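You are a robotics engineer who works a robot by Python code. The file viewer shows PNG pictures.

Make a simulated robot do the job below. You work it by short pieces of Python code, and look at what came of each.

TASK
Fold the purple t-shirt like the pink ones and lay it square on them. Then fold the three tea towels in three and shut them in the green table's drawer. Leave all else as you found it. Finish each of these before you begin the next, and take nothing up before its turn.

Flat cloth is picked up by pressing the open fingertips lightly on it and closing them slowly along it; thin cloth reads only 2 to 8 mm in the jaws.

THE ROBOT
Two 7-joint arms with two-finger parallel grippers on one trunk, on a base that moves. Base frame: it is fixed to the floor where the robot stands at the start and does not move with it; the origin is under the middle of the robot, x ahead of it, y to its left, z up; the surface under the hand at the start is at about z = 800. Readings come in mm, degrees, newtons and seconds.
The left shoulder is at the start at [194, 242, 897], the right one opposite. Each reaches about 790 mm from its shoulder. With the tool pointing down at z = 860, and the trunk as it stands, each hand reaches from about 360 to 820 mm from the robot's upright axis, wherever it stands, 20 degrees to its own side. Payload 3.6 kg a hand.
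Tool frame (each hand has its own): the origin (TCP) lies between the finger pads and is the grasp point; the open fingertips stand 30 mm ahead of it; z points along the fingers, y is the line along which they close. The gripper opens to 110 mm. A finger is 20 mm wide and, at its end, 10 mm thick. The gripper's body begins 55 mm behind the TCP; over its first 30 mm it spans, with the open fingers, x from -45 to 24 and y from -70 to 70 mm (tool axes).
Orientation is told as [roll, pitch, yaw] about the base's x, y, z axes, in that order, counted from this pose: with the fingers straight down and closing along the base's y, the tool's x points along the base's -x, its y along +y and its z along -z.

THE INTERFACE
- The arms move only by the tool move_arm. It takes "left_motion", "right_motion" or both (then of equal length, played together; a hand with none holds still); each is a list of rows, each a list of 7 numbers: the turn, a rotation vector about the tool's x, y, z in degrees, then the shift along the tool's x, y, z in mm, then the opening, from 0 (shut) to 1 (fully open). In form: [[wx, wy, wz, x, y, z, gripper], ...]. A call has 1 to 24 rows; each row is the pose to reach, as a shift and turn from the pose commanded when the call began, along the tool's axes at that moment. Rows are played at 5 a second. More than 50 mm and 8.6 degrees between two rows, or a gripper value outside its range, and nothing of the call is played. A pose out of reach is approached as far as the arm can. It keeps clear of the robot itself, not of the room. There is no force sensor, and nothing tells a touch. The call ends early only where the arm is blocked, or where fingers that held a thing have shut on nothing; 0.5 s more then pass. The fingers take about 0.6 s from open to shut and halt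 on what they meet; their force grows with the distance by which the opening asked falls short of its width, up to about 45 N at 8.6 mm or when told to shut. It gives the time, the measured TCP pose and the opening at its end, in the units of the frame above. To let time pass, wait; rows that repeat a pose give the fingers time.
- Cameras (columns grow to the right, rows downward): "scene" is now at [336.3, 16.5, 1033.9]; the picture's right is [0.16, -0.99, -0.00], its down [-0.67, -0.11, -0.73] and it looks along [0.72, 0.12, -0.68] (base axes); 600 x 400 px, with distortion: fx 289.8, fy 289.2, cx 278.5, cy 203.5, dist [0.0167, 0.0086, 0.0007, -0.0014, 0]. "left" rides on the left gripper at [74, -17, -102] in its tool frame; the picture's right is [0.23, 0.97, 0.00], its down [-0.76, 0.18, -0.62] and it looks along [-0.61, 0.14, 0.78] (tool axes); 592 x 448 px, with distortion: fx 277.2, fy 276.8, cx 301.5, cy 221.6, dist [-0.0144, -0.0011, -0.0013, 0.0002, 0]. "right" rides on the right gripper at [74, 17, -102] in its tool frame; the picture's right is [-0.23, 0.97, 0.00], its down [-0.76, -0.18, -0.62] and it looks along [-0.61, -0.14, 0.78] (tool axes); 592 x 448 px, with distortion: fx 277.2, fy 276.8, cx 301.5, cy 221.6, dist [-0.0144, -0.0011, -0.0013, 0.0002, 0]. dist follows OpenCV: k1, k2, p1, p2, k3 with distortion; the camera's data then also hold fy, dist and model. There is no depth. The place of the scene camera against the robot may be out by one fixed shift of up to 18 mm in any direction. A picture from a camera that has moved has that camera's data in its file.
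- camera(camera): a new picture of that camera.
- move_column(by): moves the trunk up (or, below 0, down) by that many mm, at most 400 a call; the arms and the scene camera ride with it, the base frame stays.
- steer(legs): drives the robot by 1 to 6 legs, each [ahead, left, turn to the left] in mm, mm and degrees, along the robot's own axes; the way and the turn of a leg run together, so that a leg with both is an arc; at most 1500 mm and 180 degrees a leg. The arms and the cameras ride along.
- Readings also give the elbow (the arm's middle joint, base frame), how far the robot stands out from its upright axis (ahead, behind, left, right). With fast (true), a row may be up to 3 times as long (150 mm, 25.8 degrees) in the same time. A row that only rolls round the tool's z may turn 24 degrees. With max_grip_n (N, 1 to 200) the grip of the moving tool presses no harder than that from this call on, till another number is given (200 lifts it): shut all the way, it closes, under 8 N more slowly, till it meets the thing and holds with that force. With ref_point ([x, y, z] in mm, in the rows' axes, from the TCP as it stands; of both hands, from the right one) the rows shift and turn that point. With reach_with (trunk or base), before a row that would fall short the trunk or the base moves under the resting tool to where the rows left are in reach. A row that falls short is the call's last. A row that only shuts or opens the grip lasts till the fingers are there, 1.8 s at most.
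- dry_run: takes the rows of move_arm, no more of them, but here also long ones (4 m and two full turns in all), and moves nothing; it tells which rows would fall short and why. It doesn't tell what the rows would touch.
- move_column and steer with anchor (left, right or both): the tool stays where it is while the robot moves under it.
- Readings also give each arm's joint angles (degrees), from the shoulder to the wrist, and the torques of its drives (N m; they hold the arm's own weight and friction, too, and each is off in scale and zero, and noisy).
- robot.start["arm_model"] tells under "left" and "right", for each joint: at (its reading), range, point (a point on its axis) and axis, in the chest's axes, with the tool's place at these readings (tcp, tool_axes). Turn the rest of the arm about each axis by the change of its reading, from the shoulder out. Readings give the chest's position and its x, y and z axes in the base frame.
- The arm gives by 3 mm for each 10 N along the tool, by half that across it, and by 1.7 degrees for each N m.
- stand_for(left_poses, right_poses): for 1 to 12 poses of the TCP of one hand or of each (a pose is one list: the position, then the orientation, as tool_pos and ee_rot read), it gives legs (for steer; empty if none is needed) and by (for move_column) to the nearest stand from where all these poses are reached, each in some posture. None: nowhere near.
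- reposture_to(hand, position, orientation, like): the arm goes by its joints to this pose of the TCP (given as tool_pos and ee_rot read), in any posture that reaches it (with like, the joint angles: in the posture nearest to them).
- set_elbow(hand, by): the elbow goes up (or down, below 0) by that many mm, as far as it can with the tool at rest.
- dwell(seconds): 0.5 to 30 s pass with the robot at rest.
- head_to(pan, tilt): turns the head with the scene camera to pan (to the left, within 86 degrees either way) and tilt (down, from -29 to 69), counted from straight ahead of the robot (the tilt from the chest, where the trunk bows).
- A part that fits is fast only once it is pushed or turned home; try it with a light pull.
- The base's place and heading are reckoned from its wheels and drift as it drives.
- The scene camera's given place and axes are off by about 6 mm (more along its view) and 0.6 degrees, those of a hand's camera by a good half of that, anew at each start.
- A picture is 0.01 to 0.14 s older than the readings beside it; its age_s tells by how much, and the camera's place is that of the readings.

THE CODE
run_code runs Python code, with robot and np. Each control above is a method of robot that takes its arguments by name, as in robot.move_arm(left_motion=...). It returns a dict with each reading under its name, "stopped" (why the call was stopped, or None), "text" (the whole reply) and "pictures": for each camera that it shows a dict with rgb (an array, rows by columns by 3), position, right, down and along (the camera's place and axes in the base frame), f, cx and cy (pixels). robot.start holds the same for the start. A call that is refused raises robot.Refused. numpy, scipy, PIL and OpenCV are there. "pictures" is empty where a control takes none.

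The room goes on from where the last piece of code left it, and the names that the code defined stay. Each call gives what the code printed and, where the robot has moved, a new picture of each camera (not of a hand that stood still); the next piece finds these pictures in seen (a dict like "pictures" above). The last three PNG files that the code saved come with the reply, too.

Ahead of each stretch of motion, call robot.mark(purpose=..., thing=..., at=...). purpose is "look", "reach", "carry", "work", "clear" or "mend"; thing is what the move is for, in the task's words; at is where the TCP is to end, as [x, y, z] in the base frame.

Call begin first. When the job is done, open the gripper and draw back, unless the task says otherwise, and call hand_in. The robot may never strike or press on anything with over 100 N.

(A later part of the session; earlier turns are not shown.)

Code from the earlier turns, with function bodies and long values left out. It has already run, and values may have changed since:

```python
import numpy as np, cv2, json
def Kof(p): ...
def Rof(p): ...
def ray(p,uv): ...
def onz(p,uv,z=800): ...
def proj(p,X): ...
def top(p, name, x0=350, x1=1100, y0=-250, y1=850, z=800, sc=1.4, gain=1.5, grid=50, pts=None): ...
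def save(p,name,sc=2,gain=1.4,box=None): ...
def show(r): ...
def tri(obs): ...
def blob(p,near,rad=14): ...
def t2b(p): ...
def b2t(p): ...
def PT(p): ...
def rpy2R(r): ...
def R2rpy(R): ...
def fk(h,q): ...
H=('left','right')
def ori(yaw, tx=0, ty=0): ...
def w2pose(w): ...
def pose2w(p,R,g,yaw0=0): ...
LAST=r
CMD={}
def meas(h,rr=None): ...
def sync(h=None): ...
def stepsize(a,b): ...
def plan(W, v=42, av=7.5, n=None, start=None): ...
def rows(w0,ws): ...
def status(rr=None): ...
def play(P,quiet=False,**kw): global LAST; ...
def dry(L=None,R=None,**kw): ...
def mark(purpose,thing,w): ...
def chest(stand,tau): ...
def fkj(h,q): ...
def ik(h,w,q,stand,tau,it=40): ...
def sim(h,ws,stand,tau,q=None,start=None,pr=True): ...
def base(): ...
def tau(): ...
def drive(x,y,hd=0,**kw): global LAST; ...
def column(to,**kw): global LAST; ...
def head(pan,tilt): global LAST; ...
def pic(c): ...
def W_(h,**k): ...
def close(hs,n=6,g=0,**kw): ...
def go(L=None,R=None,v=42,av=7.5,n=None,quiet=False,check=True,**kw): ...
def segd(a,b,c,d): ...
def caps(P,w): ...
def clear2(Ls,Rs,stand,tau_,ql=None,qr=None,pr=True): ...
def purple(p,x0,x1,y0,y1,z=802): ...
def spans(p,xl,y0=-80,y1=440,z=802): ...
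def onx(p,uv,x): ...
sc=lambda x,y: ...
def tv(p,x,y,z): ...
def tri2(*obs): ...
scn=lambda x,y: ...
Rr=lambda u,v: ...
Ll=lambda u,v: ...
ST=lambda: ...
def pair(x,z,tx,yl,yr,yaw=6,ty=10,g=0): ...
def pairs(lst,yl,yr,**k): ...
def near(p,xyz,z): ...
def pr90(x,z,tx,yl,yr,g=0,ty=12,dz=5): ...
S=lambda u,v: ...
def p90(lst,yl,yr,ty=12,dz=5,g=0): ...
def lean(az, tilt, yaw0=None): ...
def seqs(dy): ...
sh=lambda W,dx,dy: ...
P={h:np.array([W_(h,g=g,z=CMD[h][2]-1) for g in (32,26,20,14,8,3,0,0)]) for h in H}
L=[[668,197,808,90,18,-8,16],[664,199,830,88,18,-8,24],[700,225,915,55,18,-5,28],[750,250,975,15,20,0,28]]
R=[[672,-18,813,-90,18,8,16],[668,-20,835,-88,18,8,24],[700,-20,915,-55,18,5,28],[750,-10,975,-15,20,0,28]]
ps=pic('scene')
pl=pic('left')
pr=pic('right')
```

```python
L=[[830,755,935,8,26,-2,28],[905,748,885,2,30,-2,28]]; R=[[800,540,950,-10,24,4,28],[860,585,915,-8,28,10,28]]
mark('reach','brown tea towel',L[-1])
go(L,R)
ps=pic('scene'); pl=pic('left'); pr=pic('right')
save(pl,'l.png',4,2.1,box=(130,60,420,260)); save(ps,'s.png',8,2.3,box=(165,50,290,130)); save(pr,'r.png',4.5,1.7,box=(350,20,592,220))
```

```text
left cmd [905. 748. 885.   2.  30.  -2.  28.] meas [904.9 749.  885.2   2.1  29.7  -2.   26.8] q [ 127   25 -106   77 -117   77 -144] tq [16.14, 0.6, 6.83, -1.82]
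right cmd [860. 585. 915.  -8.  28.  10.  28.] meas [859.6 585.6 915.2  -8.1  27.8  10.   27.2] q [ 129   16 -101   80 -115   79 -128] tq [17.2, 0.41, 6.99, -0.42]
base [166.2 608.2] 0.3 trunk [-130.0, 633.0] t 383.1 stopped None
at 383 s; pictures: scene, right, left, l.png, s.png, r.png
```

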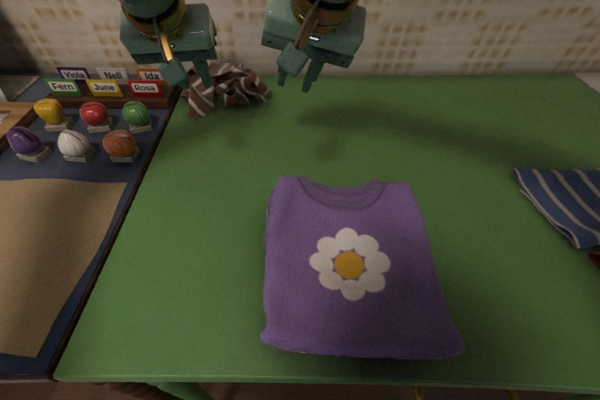

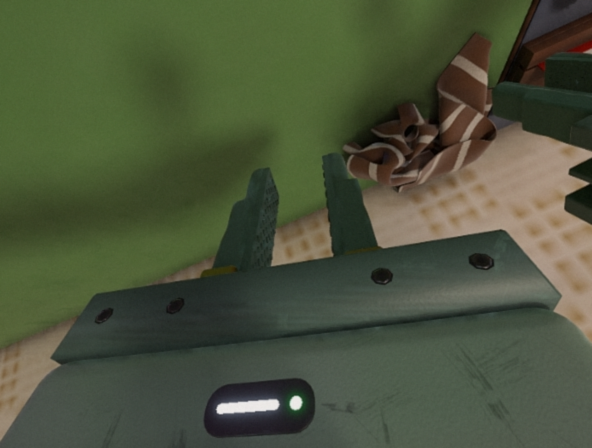

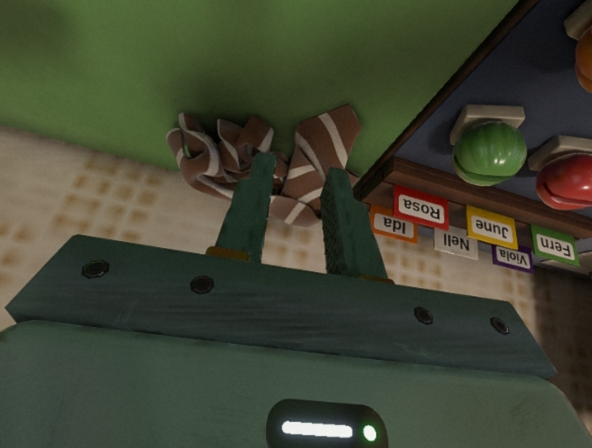

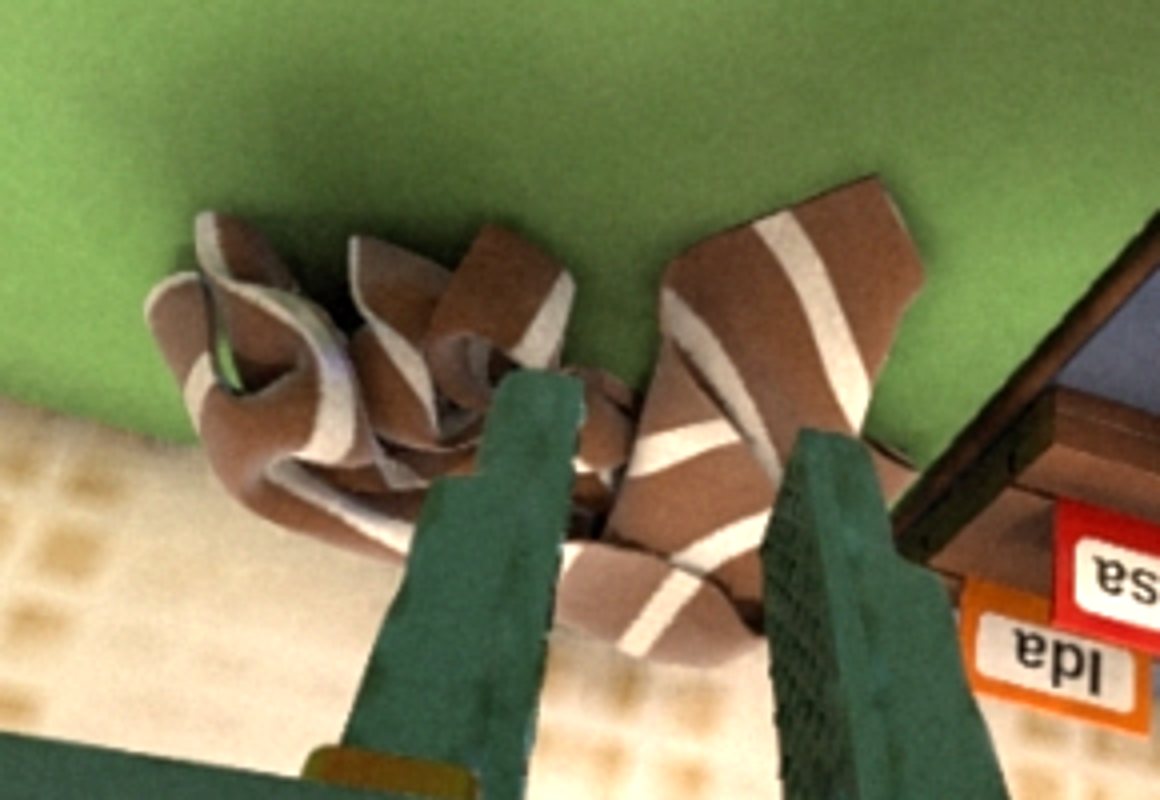

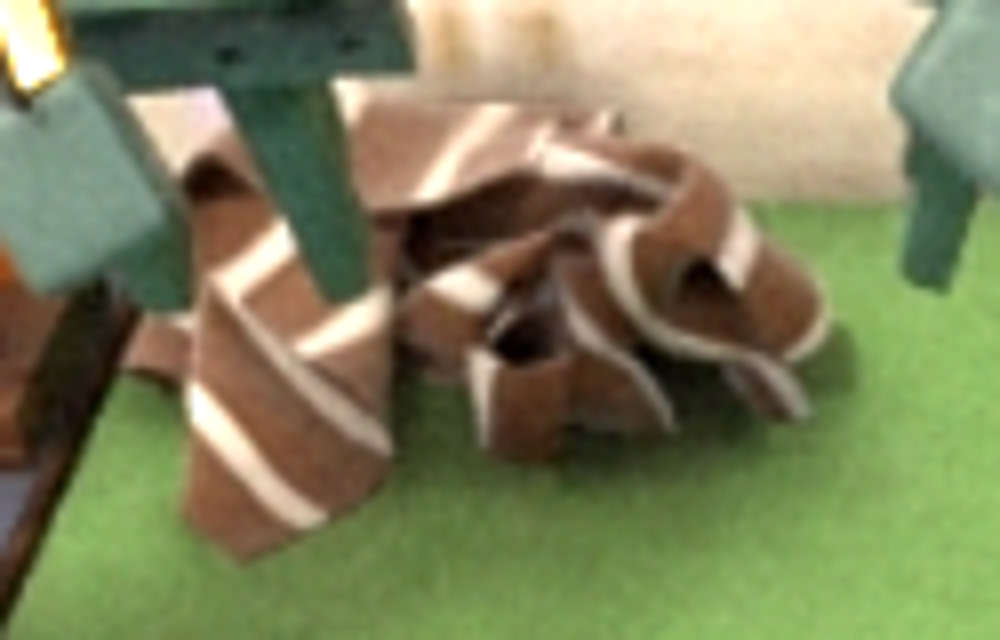

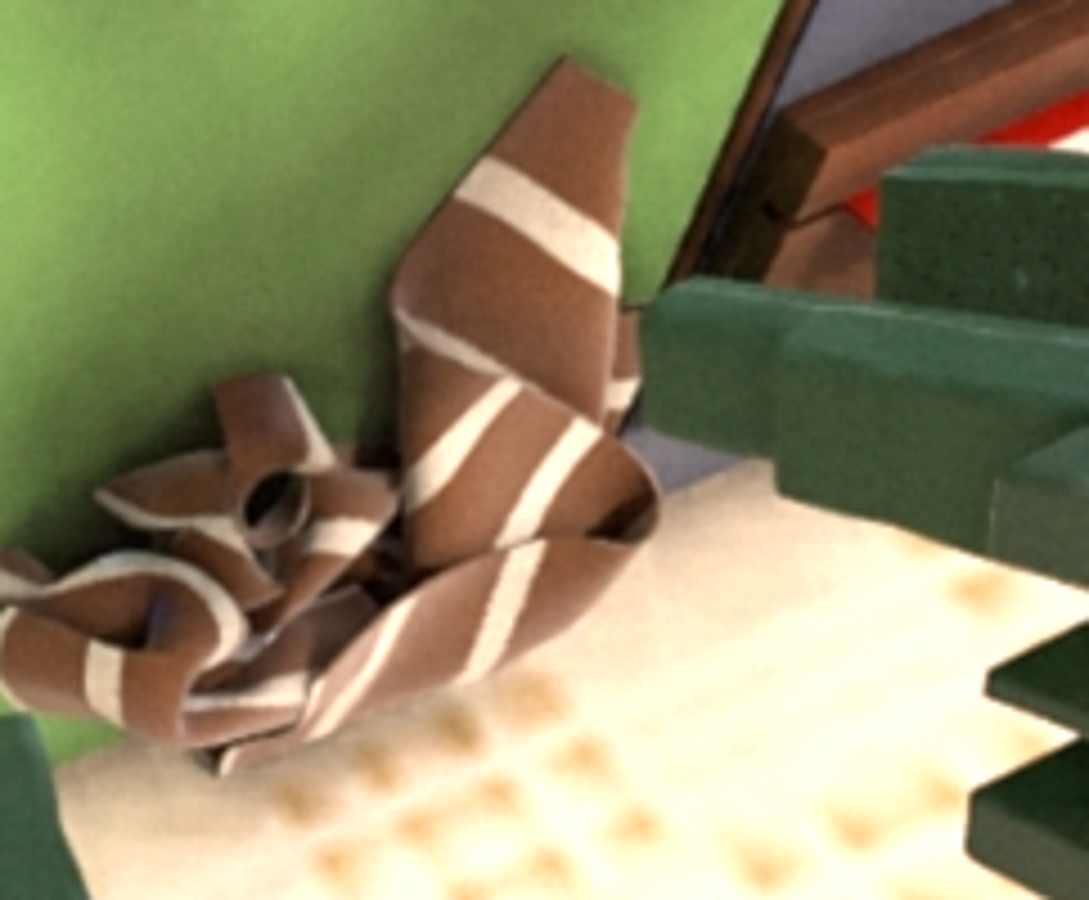

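```python
Lz=lambda u,v:(130+u/4,60+v/4); Sz=lambda u,v:(165+u/8,50+v/8); Rz=lambda u,v:(350+u/4.5,20+v/4.5)
for a,b,c in [((878,175),(243,560),(565,55)),((926,268),(185,520),(638,102)),((772,216),(315,526),(472,178)),((664,288),(390,452),(393,305)),((858,420),(192,395),(618,265)),((352,237),(675,428),(95,493)),((490,226),(555,458),(217,382))]:
    print(tri([(pl,Lz(*a)),(ps,Sz(*b)),(pr,Rz(*c))]))
top(pl,'tl.png',900,1100,620,860,z=799,sc=4.4,gain=2.1,grid=20); top(pr,'tr.png',900,1100,620,860,z=803,sc=4.4,gain=1.8,grid=20)
```

```text
(array([933. , 777.9, 796.6]), [4.2, 0.7, 4.1])
(array([950.3, 796.1, 798.5]), [4.2, 1.2, 5.4])
(array([953.3, 763. , 794.5]), [4.5, 1.4, 5.3])
(array([974.9, 745.4, 801.2]), [3.9, 1.2, 3.4])
(array([989.7, 798.6, 808.8]), [2.8, 1.3, 2.3])
(array([997.5, 672.9, 794.6]), [5.1, 1.1, 4.1])
(array([977.9, 704.3, 796.8]), [4.9, 1.6, 3.3])
at 383 s; pictures: tl.png, tr.png
```

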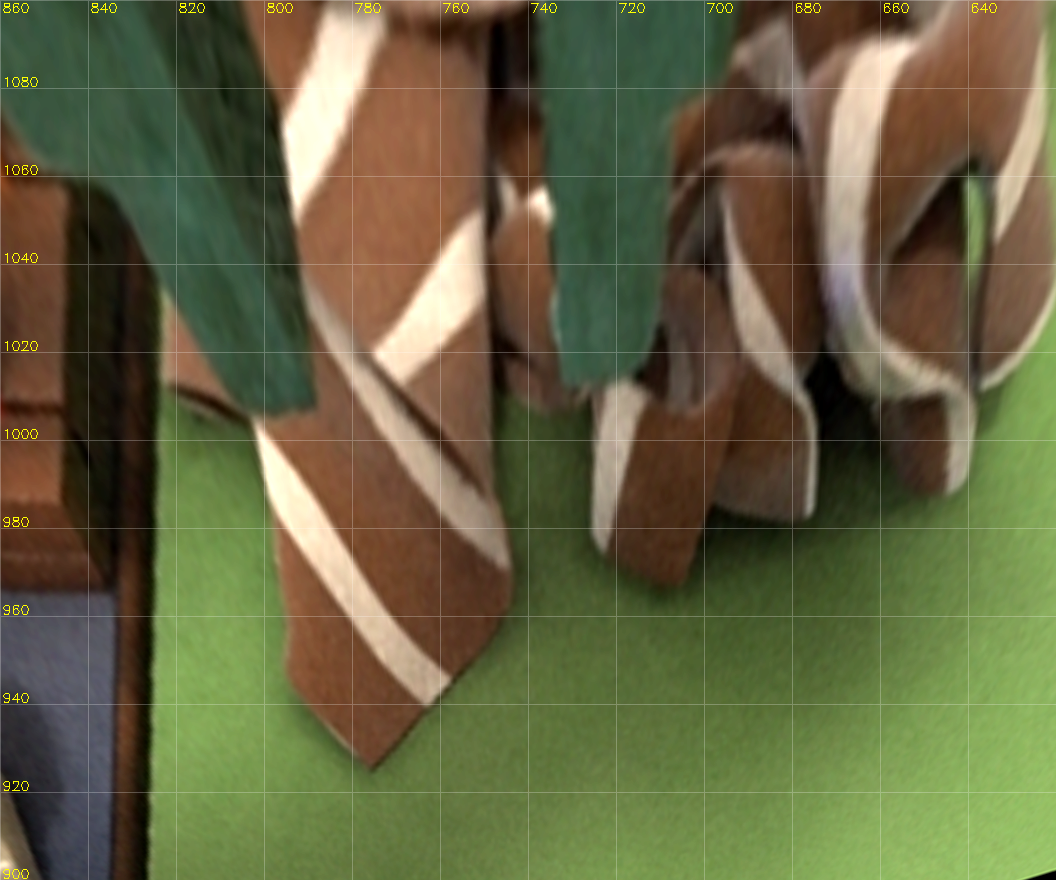

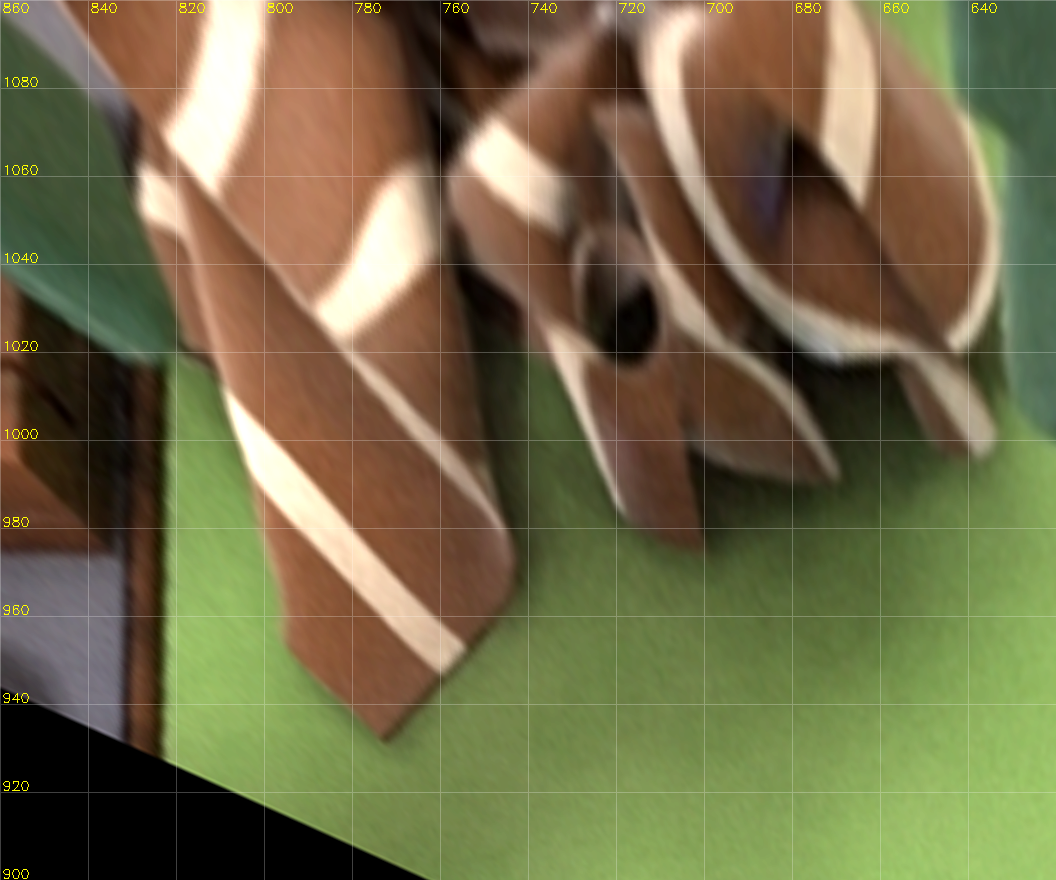

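```python
print(tri([(pl,(490,153)),(ps,(136.5,112))]))
g=tri([(pl,(490,153)),(ps,(136.5,112))])[0]
print('radius',35/277*np.linalg.norm(g-pl['position']))
w=[962,783,798,0,30,0,32]; p,Rm=w2pose(w)
for a in ([24,70,-55],[-45,70,-55],[24,70,-85],[74,-17,-102]): print(a,np.round(p+Rm@np.array(a)))
sim('left',[w],ST(),130,start=CMD['left'])
for y in (685,):
    w=[1000,y,804,0,32,0,28]; sim('right',[w],ST(),130,start=CMD['right']); sim('right',[w],(166,660,0),110,start=CMD['right'])
```

```text
(array([900.7, 871.5, 832.7]), [2.6, 2.6])
radius 28.724743164617763
[24, 70, -55] [899. 853. 860.]
[-45, 70, -55] [958. 853. 894.]
[24, 70, -85] [884. 853. 886.]
[74, -17, -102] [832. 766. 875.]
left [962. 783. 798.   0.  30.   0.] err 0 [ 118   20 -110   61 -114   65 -152] el [ 610.  933. 1039.] reach 548
right [1000.  685.  804.    0.   32.    0.] err 41 [ 108  -23  -96   11 -123   63 -156] el [586. 517. 994.] reach 603
right [1000.  685.  804.    0.   32.    0.] err 17 [ 113  -19 -100   12 -118   69 -163] el [600. 556. 986.] reach 603
at 383 s; pictures: none, as the robot has not moved
```

```python
o=lean(8,22); print(o)
w=[959,783,797]+o+[32]; p,Rm=w2pose(w)
for a in ([24,70,-55],[-45,70,-55],[24,70,-85]): 
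    q=p+Rm@np.array(a); print(np.round(q),np.linalg.norm(q-g)-28)
L=[[948,778,830]+lean(6,24)+[32],w]; R=[[840,530,935,-8,26,8,28],[830,490,950,-8,26,6,28]]
mark('reach','brown tea towel',w)
go(L,R,v=[32,13])
pl=pic('left'); save(pl,'l.png',3,2.1,box=(170,60,420,280))
```

```text
[8.0, 21.8, 3.1]
[896. 845. 867.] 15.681948039000275
[959. 854. 893.] 57.60601756677062
[885. 843. 895.] 42.040579547663015
left cmd [959.  783.  797.    8.   21.8   3.1  32. ] meas [959.2 783.9 797.8   7.9  21.9   3.1  32.7] q [ 115   12 -108   44 -110   77 -160] tq [18.15, 1.21, 4.42, -1.62]
right cmd [830. 490. 950.  -8.  26.   6.  28.] meas [830.2 490.9 950.7  -8.2  26.3   6.2  27.2] q [ 137   30 -103   92 -112   86 -134] tq [15.78, -1.28, 6.84, -1.17]
base [166.2 608.2] 0.3 trunk [-130.0, 633.0] t 385.0 stopped None
at 385 s; pictures: scene, right, left, l.png
```

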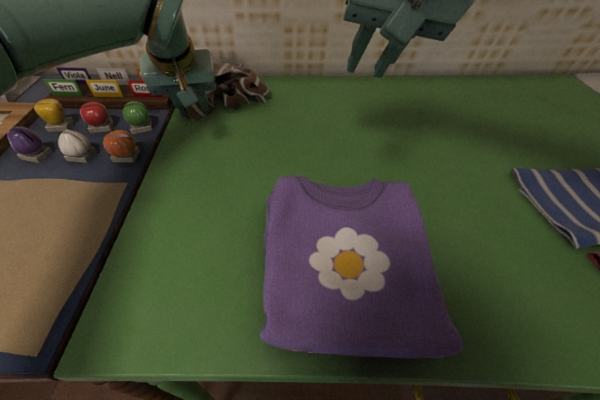

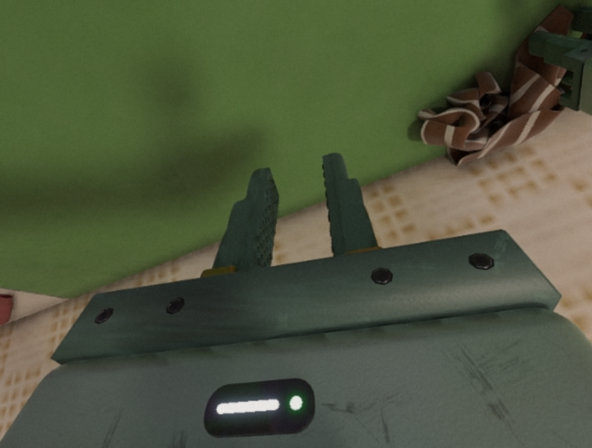

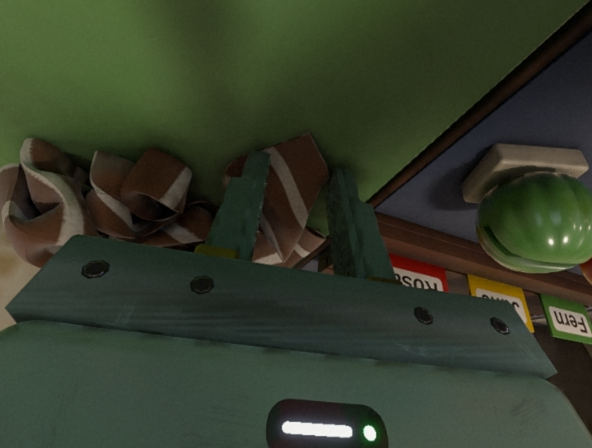

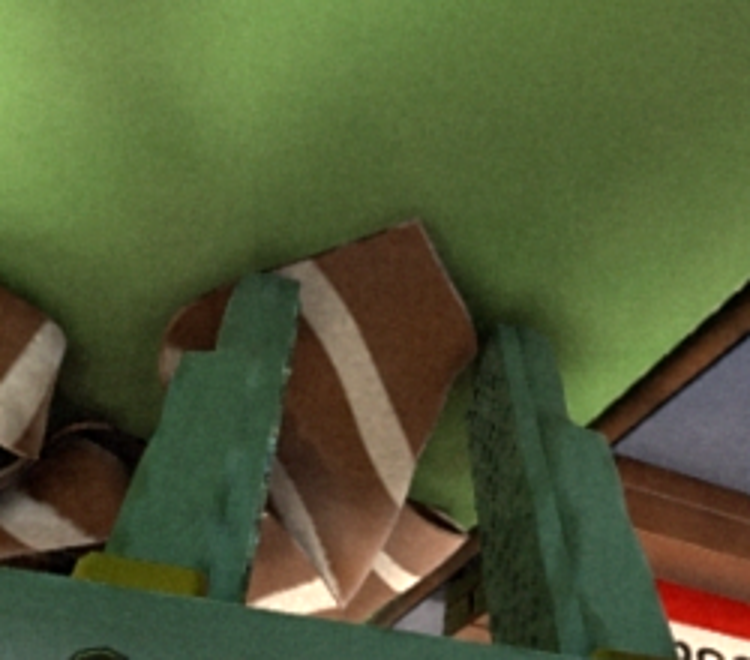

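```python
mark('work','brown tea towel',[830,600,1050,10,20,0,0])
play({'left':np.array([W_('left',g=g,z=796) for g in (28,23,18,13,8,3,0,0)])})
if LAST['left_grip_width']>1.2:
    L=[[950,765,840,8,23,0,0],[900,680,950,10,22,0,0],[845,590,1045,12,20,0,0]]
    R=[[825,470,952,-8,25,6,28],[815,410,955,-12,22,4,28],[800,340,955,-20,18,2,28]]
    go(L,R,v=[22,36,36])
ps=pic('scene'); pl=pic('left'); pr=pic('right')
```

```text
left cmd [959.  783.  796.    8.   21.8   3.1   0. ] meas [958.8 783.9 797.8   8.1  22.1   2.9   2.3] q [ 115   13 -108   45 -110   77 -160] tq [16.36, 0.69, 3.97, -1.21]
right cmd [830. 490. 950.  -8.  26.   6.  28.] meas [829.7 490.6 950.2  -8.2  26.3   6.2  27.2] q [ 137   30 -103   92 -112   86 -134] tq [16.57, -0.88, 7.01, -1.32]
base [166.2 608.2] 0.3 trunk [-130.0, 633.0] t 388.0 stopped None
left cmd [ 845.  590. 1045.   12.   20.    0.    0.] meas [ 844.9  590.4 1045.    11.9   20.1   -0.2    2.3] q [ 143   -8 -105   40 -103  108 -157] tq [15.21, 4.71, 4.07, -3.7]
right cmd [800. 340. 955. -20.  18.   2.  28.] meas [800.4 341.2 955.1 -19.9  18.1   1.9  27.2] q [ 142   47 -108   94 -109   97 -145] tq [15.25, -2.93, 6.54, -0.83]
base [166.2 608.2] 0.4 trunk [-130.0, 633.0] t 390.9 stopped None
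at 391 s; pictures: scene, right, left
```

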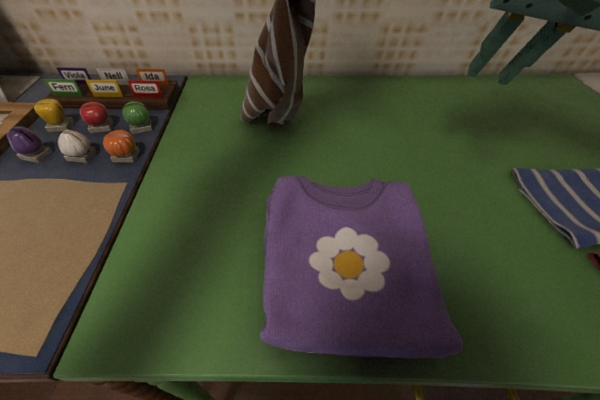

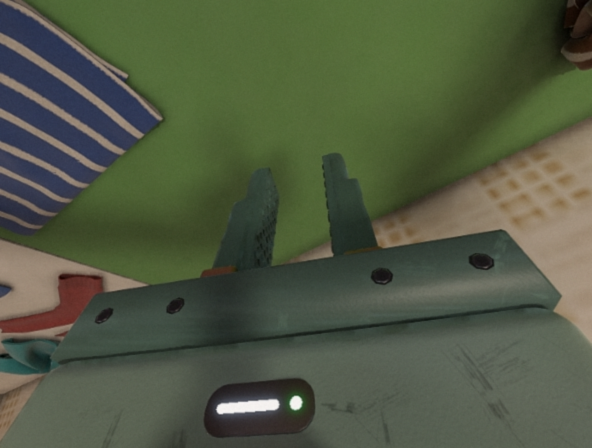

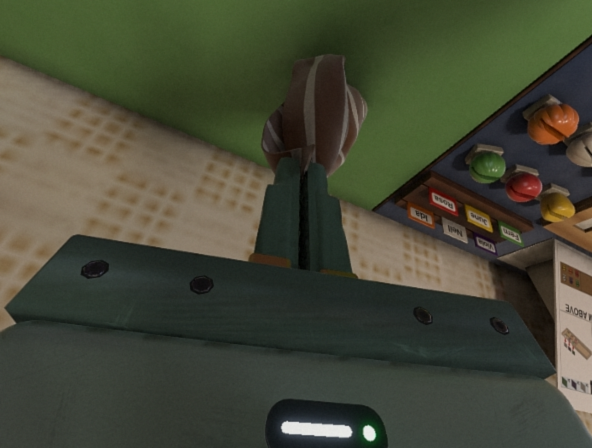

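```python
save(ps,'s.png',7,2.6,box=(215,0,345,140)); save(pl,'l.png',6,2.3,box=(240,40,390,190)); save(pr,'r.png',8,2.0,box=(520,0,592,90))
```

```text
at 391 s; pictures: s.png, l.png, r.png
```

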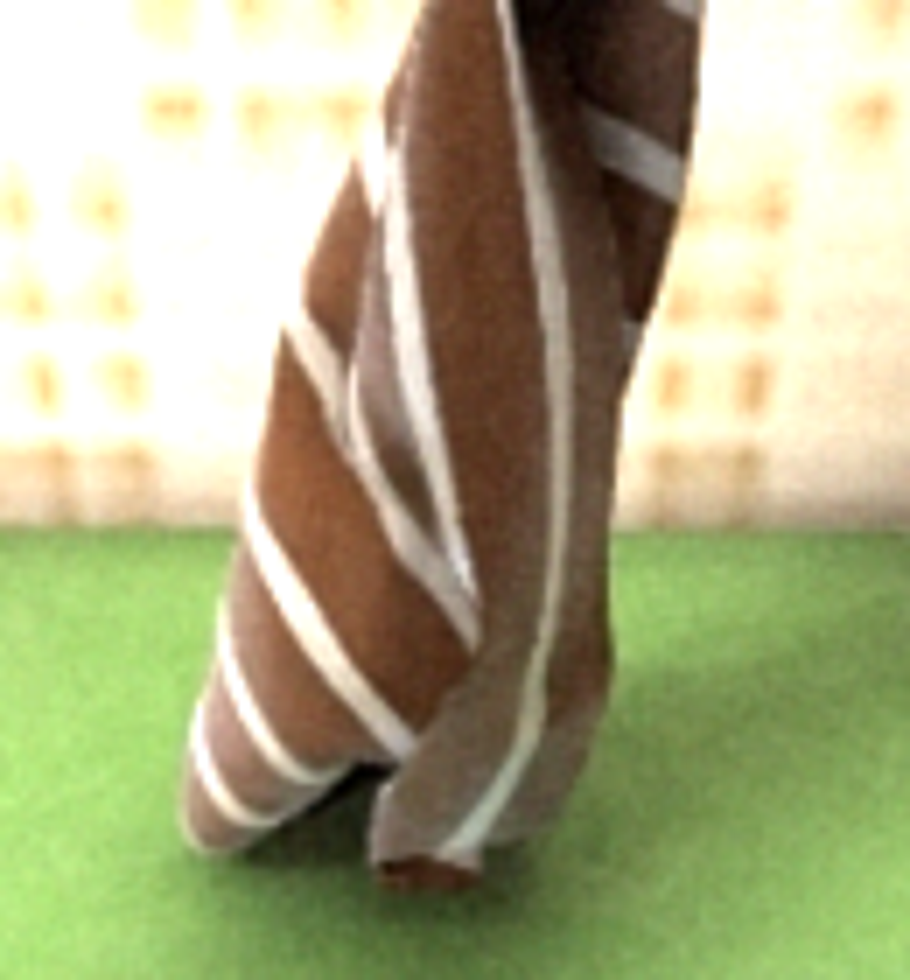

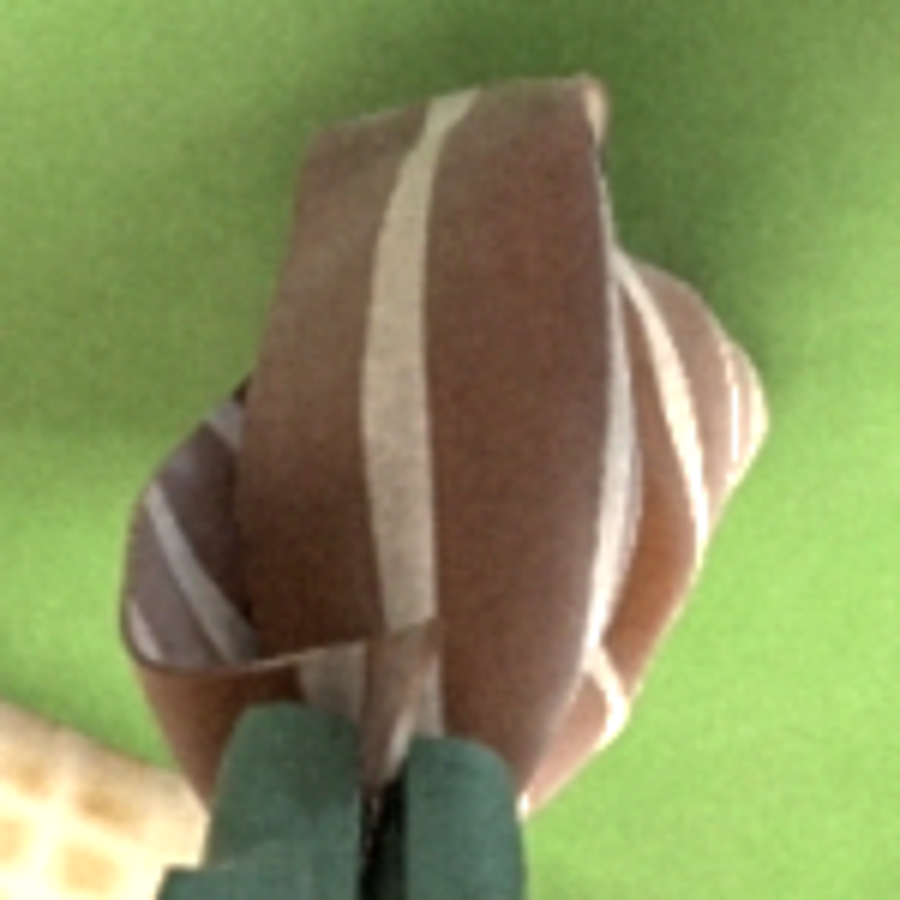

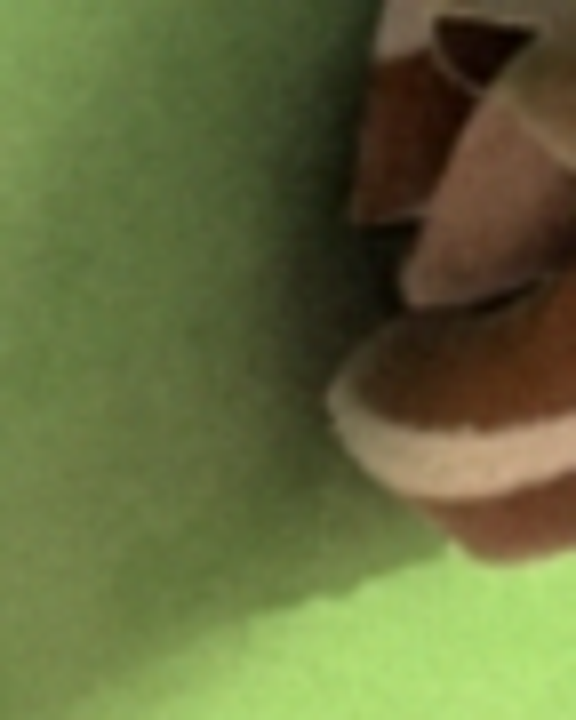

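```python
mark('carry','brown tea towel',[790,420,1275,20,25,0,0])
L=[[800,640,1140,20,25,0,0]]; R=[[740,330,930,-30,18,2,40]]
go(L,R,v=36,quiet=True)
column(270)
drive(160,380)
ps=pic('scene'); pl=pic('left'); pr=pic('right')
```

```text
left cmd [ 800.5  639.8 1278.4   19.8   25.2    0.2    0. ] meas [ 800.5  639.8 1278.4   19.8   25.2    0.2    2.3] q [ 140  -12 -116   20  -97  115 -169] tq [15.57, 4.65, 1.6, -4.41]
right cmd [ 740.6  330.2 1068.8  -29.8   17.8    2.1   40. ] meas [ 740.6  330.2 1068.8  -29.8   17.8    2.1   40.1] q [ 124   51 -100   96 -116   99 -136] tq [15.41, -2.61, 7.44, 0.22]
base [166.2 608.2] 0.3 trunk [-270.0, 493.0] t 395.1 stopped None
left cmd [ 794.8  409.8 1280.2   19.3   24.9   -0.4    0. ] meas [ 794.8  409.8 1280.2   19.3   24.9   -0.4    2.3] q [ 140  -12 -115   19  -97  116 -170] tq [15.24, 4.66, 1.46, -3.91]
right cmd [ 731.7   99.8 1070.4  -30.4   17.9    1.9   40. ] meas [ 731.7   99.8 1070.4  -30.4   17.9    1.9   40.1] q [ 124   51 -100   96 -116   99 -136] tq [14.83, -2.86, 7.15, -0.16]
base [159.1 384.2] -0.4 trunk [-271.0, 492.0] t 397.5 stopped None
at 398 s; pictures: scene, right, left
```

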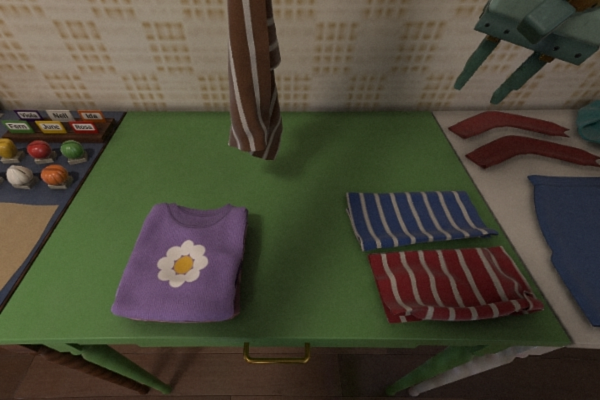

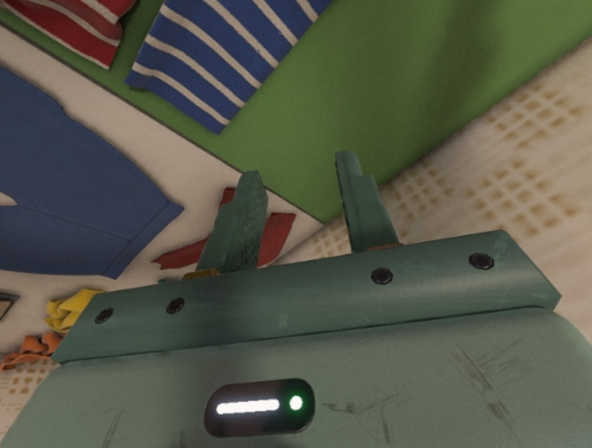

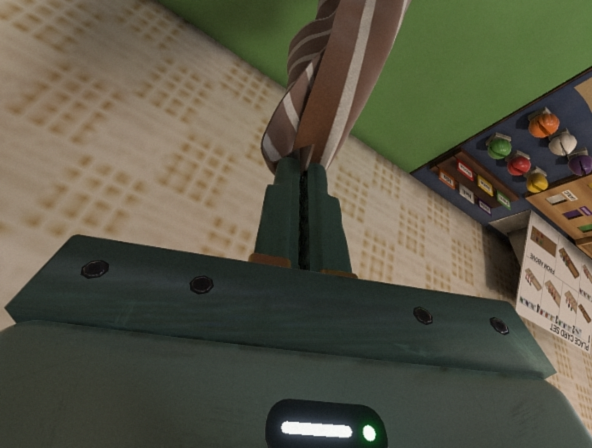

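```python
ps=pic('scene'); pl=pic('left')
save(ps,'s.png',6,2.6,box=(195,0,325,170)); save(pl,'l.png',5.5,2.3,box=(240,0,430,190))
for uv in [(230,146),(252,154),(268,159),(282,125),(281,60)]: print(onx(ps,uv,790))
```

```text
[790.  472.1 928.1]
[790.  430.9 907.9]
[790.  399.3 894.7]
[790.  371.6 975.9]
[ 790.   374.1 1091. ]
at 401 s; pictures: s.png, l.png
```

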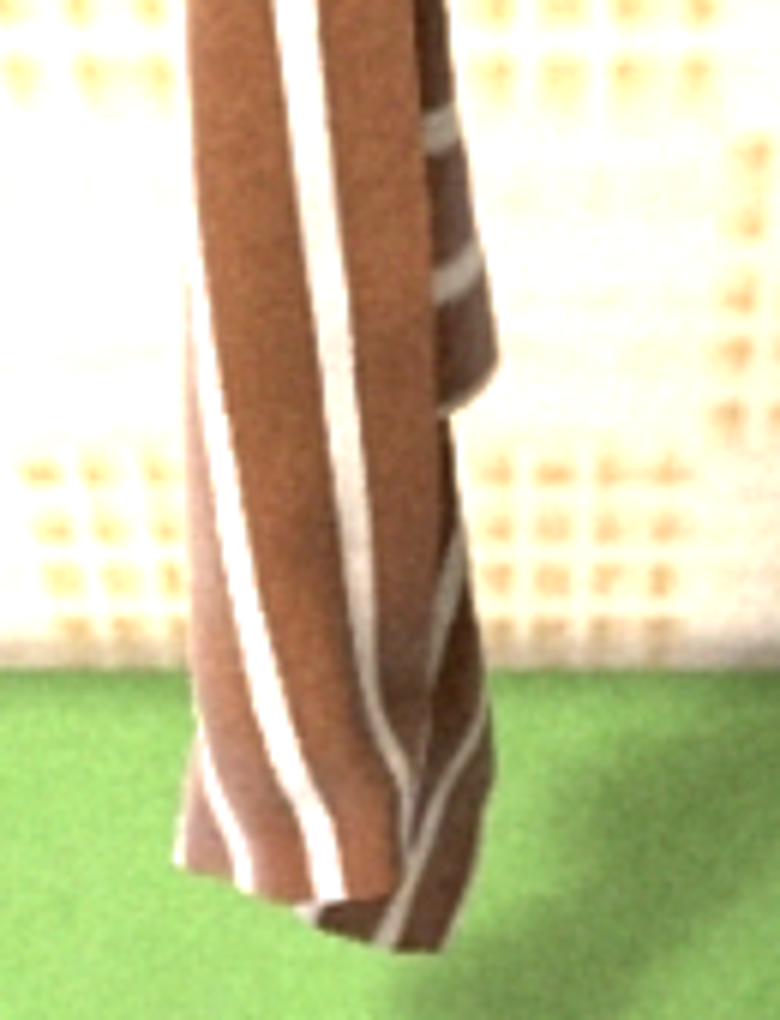

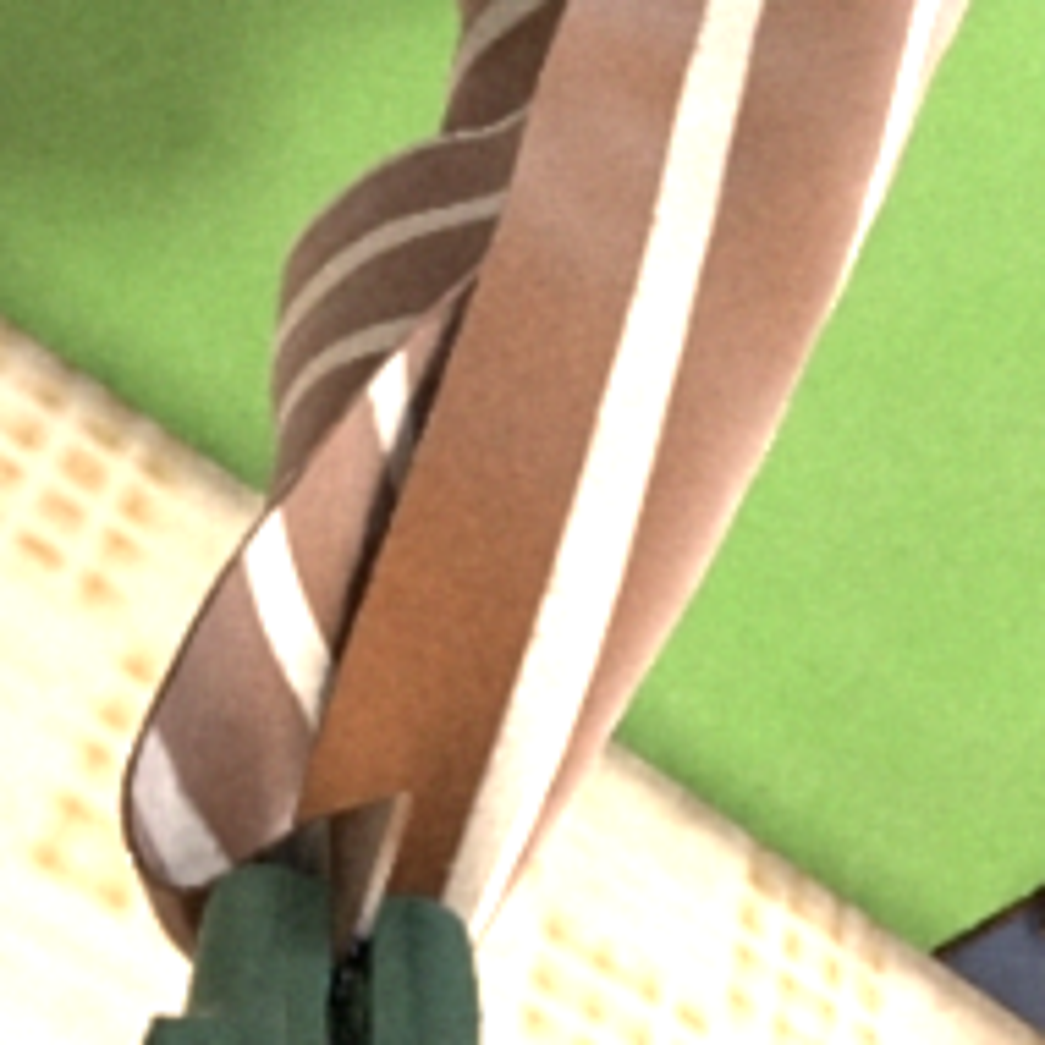

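```python
for az,t in ((40,65),(50,70),(60,70)):
    o=lean(az,t); print(o)
    L=[[740,425,1280,25,25,0,0],[700,440,1275,30,25,0,0]]
    R=[[680,190,1070]+list(np.round((np.array(o)+CMD['right'][3:6])/2,1))+[50],[700-120*np.cos(np.radians(az)),400-120*np.sin(np.radians(az)),1085]+o+[50]]
    clear2(L,R,ST(),270); sim('right',R+[[700,400,1075]+o+[50]],ST(),270,start=CMD['right'])
    dry(L,R)
```

```text
[40.0, 49.8, 41.8]
(np.float64(159.1164115301257), np.float64(384.2200119485913), np.float64(-0.40000000000000036)) 270 [(0, 0, 225, 171, 557, 334), (0, 17, 207, 150, 521, 242)]
right [ 680.   190.  1070.     4.8   33.8   21.8] err 0 [ 118   63  -94  124 -117   71 -139] el [ 397. -124. 1203.] reach 334
right [ 608.1  322.9 1085.    40.    49.8   41.8] err 17 [ 114   53  -97  144 -158   61 -122] el [ 441.  -93. 1200.] reach 242
right [ 700.   400.  1075.    40.    49.8   41.8] err 0 [ 111   35  -98  124 -162   57 -119] el [ 507.  -13. 1198.] reach 335
right hand would fall short: row 11, 12 (row 11: joint 4 at its end (1 is at the shoulder); short by 6.0 mm and 1.0 degrees; the last pose is in reach with the trunk moved by 100.0 mm; with reach_with the robot looks for a place from which the rows are in reach)
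[50.0, 45.0, 53.6]
(np.float64(159.1164115301257), np.float64(384.2200119485913), np.float64(-0.40000000000000036)) 270 [(0, 0, 232, 171, 557, 344), (0, 0, 212, 185, 521, 251)]
right [ 680.   190.  1070.     9.8   31.4   27.7] err 0 [ 115   65  -92  122 -108   66 -148] el [ 389. -130. 1193.] reach 344
right [ 622.9  308.1 1085.    50.    45.    53.6] err 0 [ 101   64  -89  142 -150   40 -134] el [ 401. -126. 1155.] reach 251
right [ 700.   400.  1075.    50.    45.    53.6] err 0 [  96   40  -86  122 -155   45 -135] el [ 495.  -38. 1135.] reach 343
every row is in reach
[60.0, 35.0, 60.6]
(np.float64(159.1164115301257), np.float64(384.2200119485913), np.float64(-0.40000000000000036)) 270 [(0, 0, 236, 171, 557, 363), (0, 0, 214, 185, 521, 299)]
right [ 680.   190.  1070.    14.8   26.4   31.2] err 0 [ 115   65  -91  117 -100   67 -160] el [ 392. -129. 1192.] reach 363
right [ 640.   296.1 1085.    60.    35.    60.6] err 0 [ 105   66  -93  132 -109   23 -170] el [ 390. -132. 1163.] reach 299
right [ 700.   400.  1075.    60.    35.    60.6] err 0 [  97   42  -86  116 -130   30 -155] el [ 488.  -47. 1139.] reach 366
every row is in reach
at 402 s; pictures: scene
```

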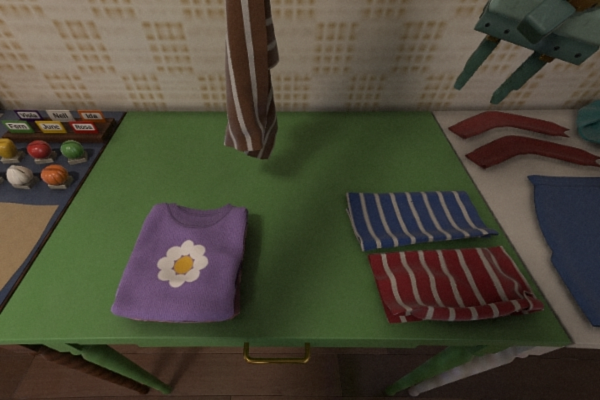

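```python
o=lean(48,72)
R=[[715,190,1065,10,33,27,45],[712,290,1065]+o+[45]]
mark('reach','brown tea towel',R[-1])
go(None,R)
ps=pic('scene'); pl=pic('left'); pr=pic('right')
import cv2
from PIL import Image
Image.fromarray(np.clip(cv2.resize(pr['rgb'][::-1,::-1].astype(float),None,fx=2,fy=2,interpolation=cv2.INTER_CUBIC)*1.7,0,255).astype(np.uint8)).save('r.png')
```

```text
left cmd [ 794.8  409.8 1280.2   19.3   24.9   -0.4    0. ] meas [ 794.6  410.1 1280.5   19.3   24.8   -0.4    2.3] q [ 139  -13 -116   18  -97  117 -171] tq [14.83, 5.22, 1.59, -3.85]
right cmd [ 712.   290.  1065.    48.    48.2   53.5   45. ] meas [ 711.8  290.3 1065.4   47.9   48.3   53.5   43.1] q [  91   59  -84  124 -143   30 -144] tq [12.09, 0.63, 7.51, 1.85]
base [159.1 384.2] -0.4 trunk [-271.0, 492.0] t 404.9 stopped None
at 405 s; pictures: scene, right, r.png
```

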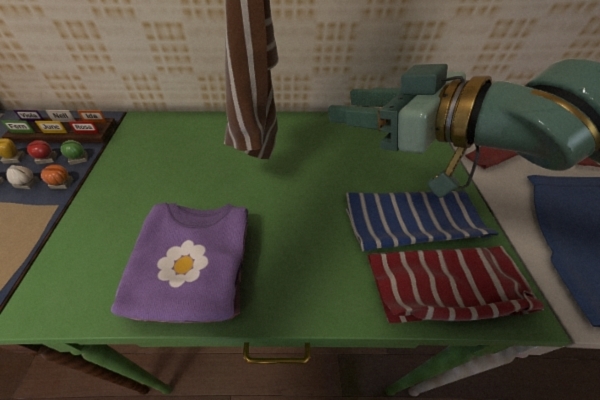

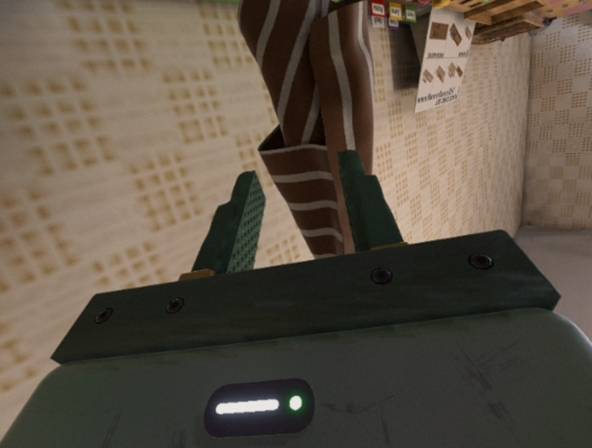

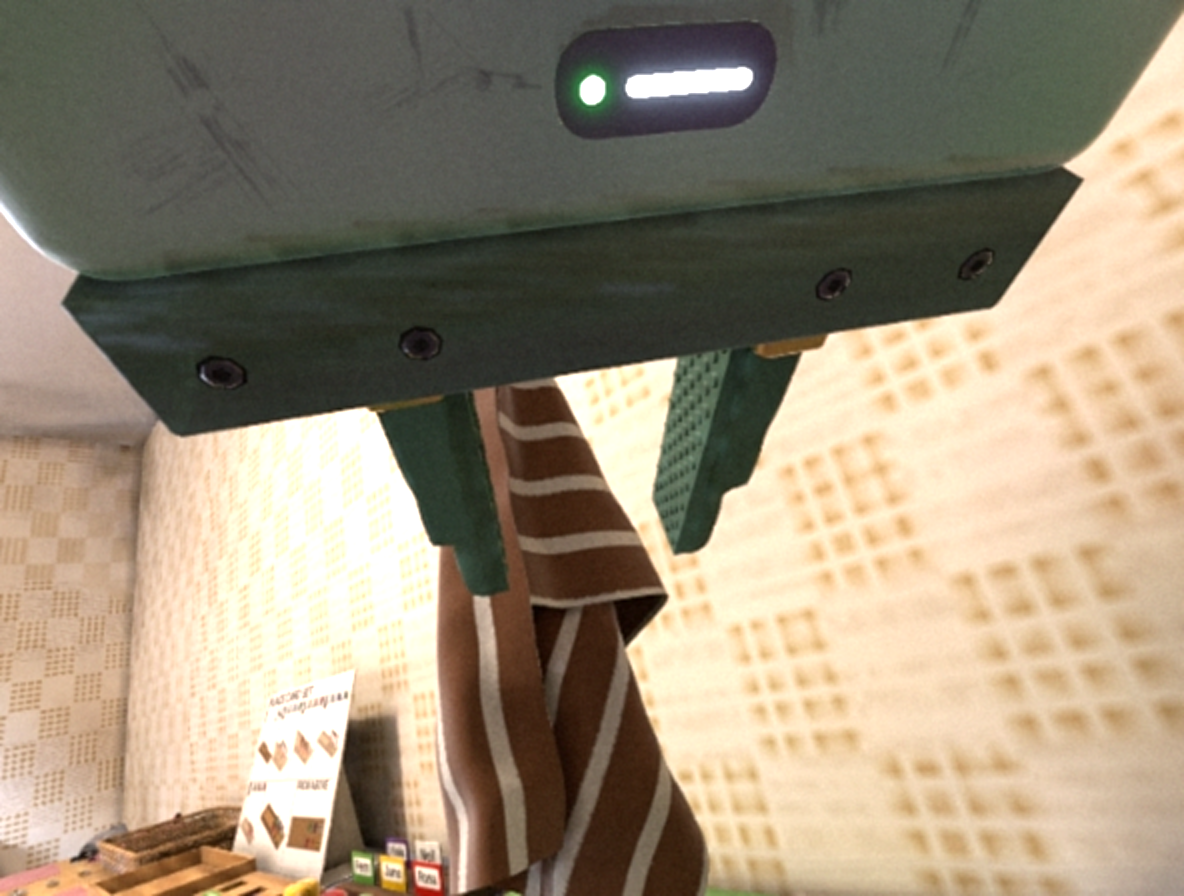

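```python
ps=pic('scene'); pl=pic('left'); pr=pic('right')
def saveflip(p,name,sc,gain,box):
    x0,y0,x1,y1=box; im=p['rgb'][y0:y1,x0:x1][::-1,::-1].astype(float)
    Image.fromarray(np.clip(cv2.resize(im,None,fx=sc,fy=sc,interpolation=cv2.INTER_CUBIC)*gain,0,255).astype(np.uint8)).save(name)
saveflip(pr,'r.png',4,2.4,(220,0,400,265)); save(ps,'s.png',6,2.6,box=(195,0,325,170)); save(pl,'l.png',5.5,2.3,box=(240,0,430,190))
print(pr['position'],ps['position'],pl['position'])
```

```text
[ 600.1  191.8 1035.4] [ 342.1  379.7 1287.9] [ 681.5  370.1 1372.9]
at 405 s; pictures: r.png, s.png, l.png
```

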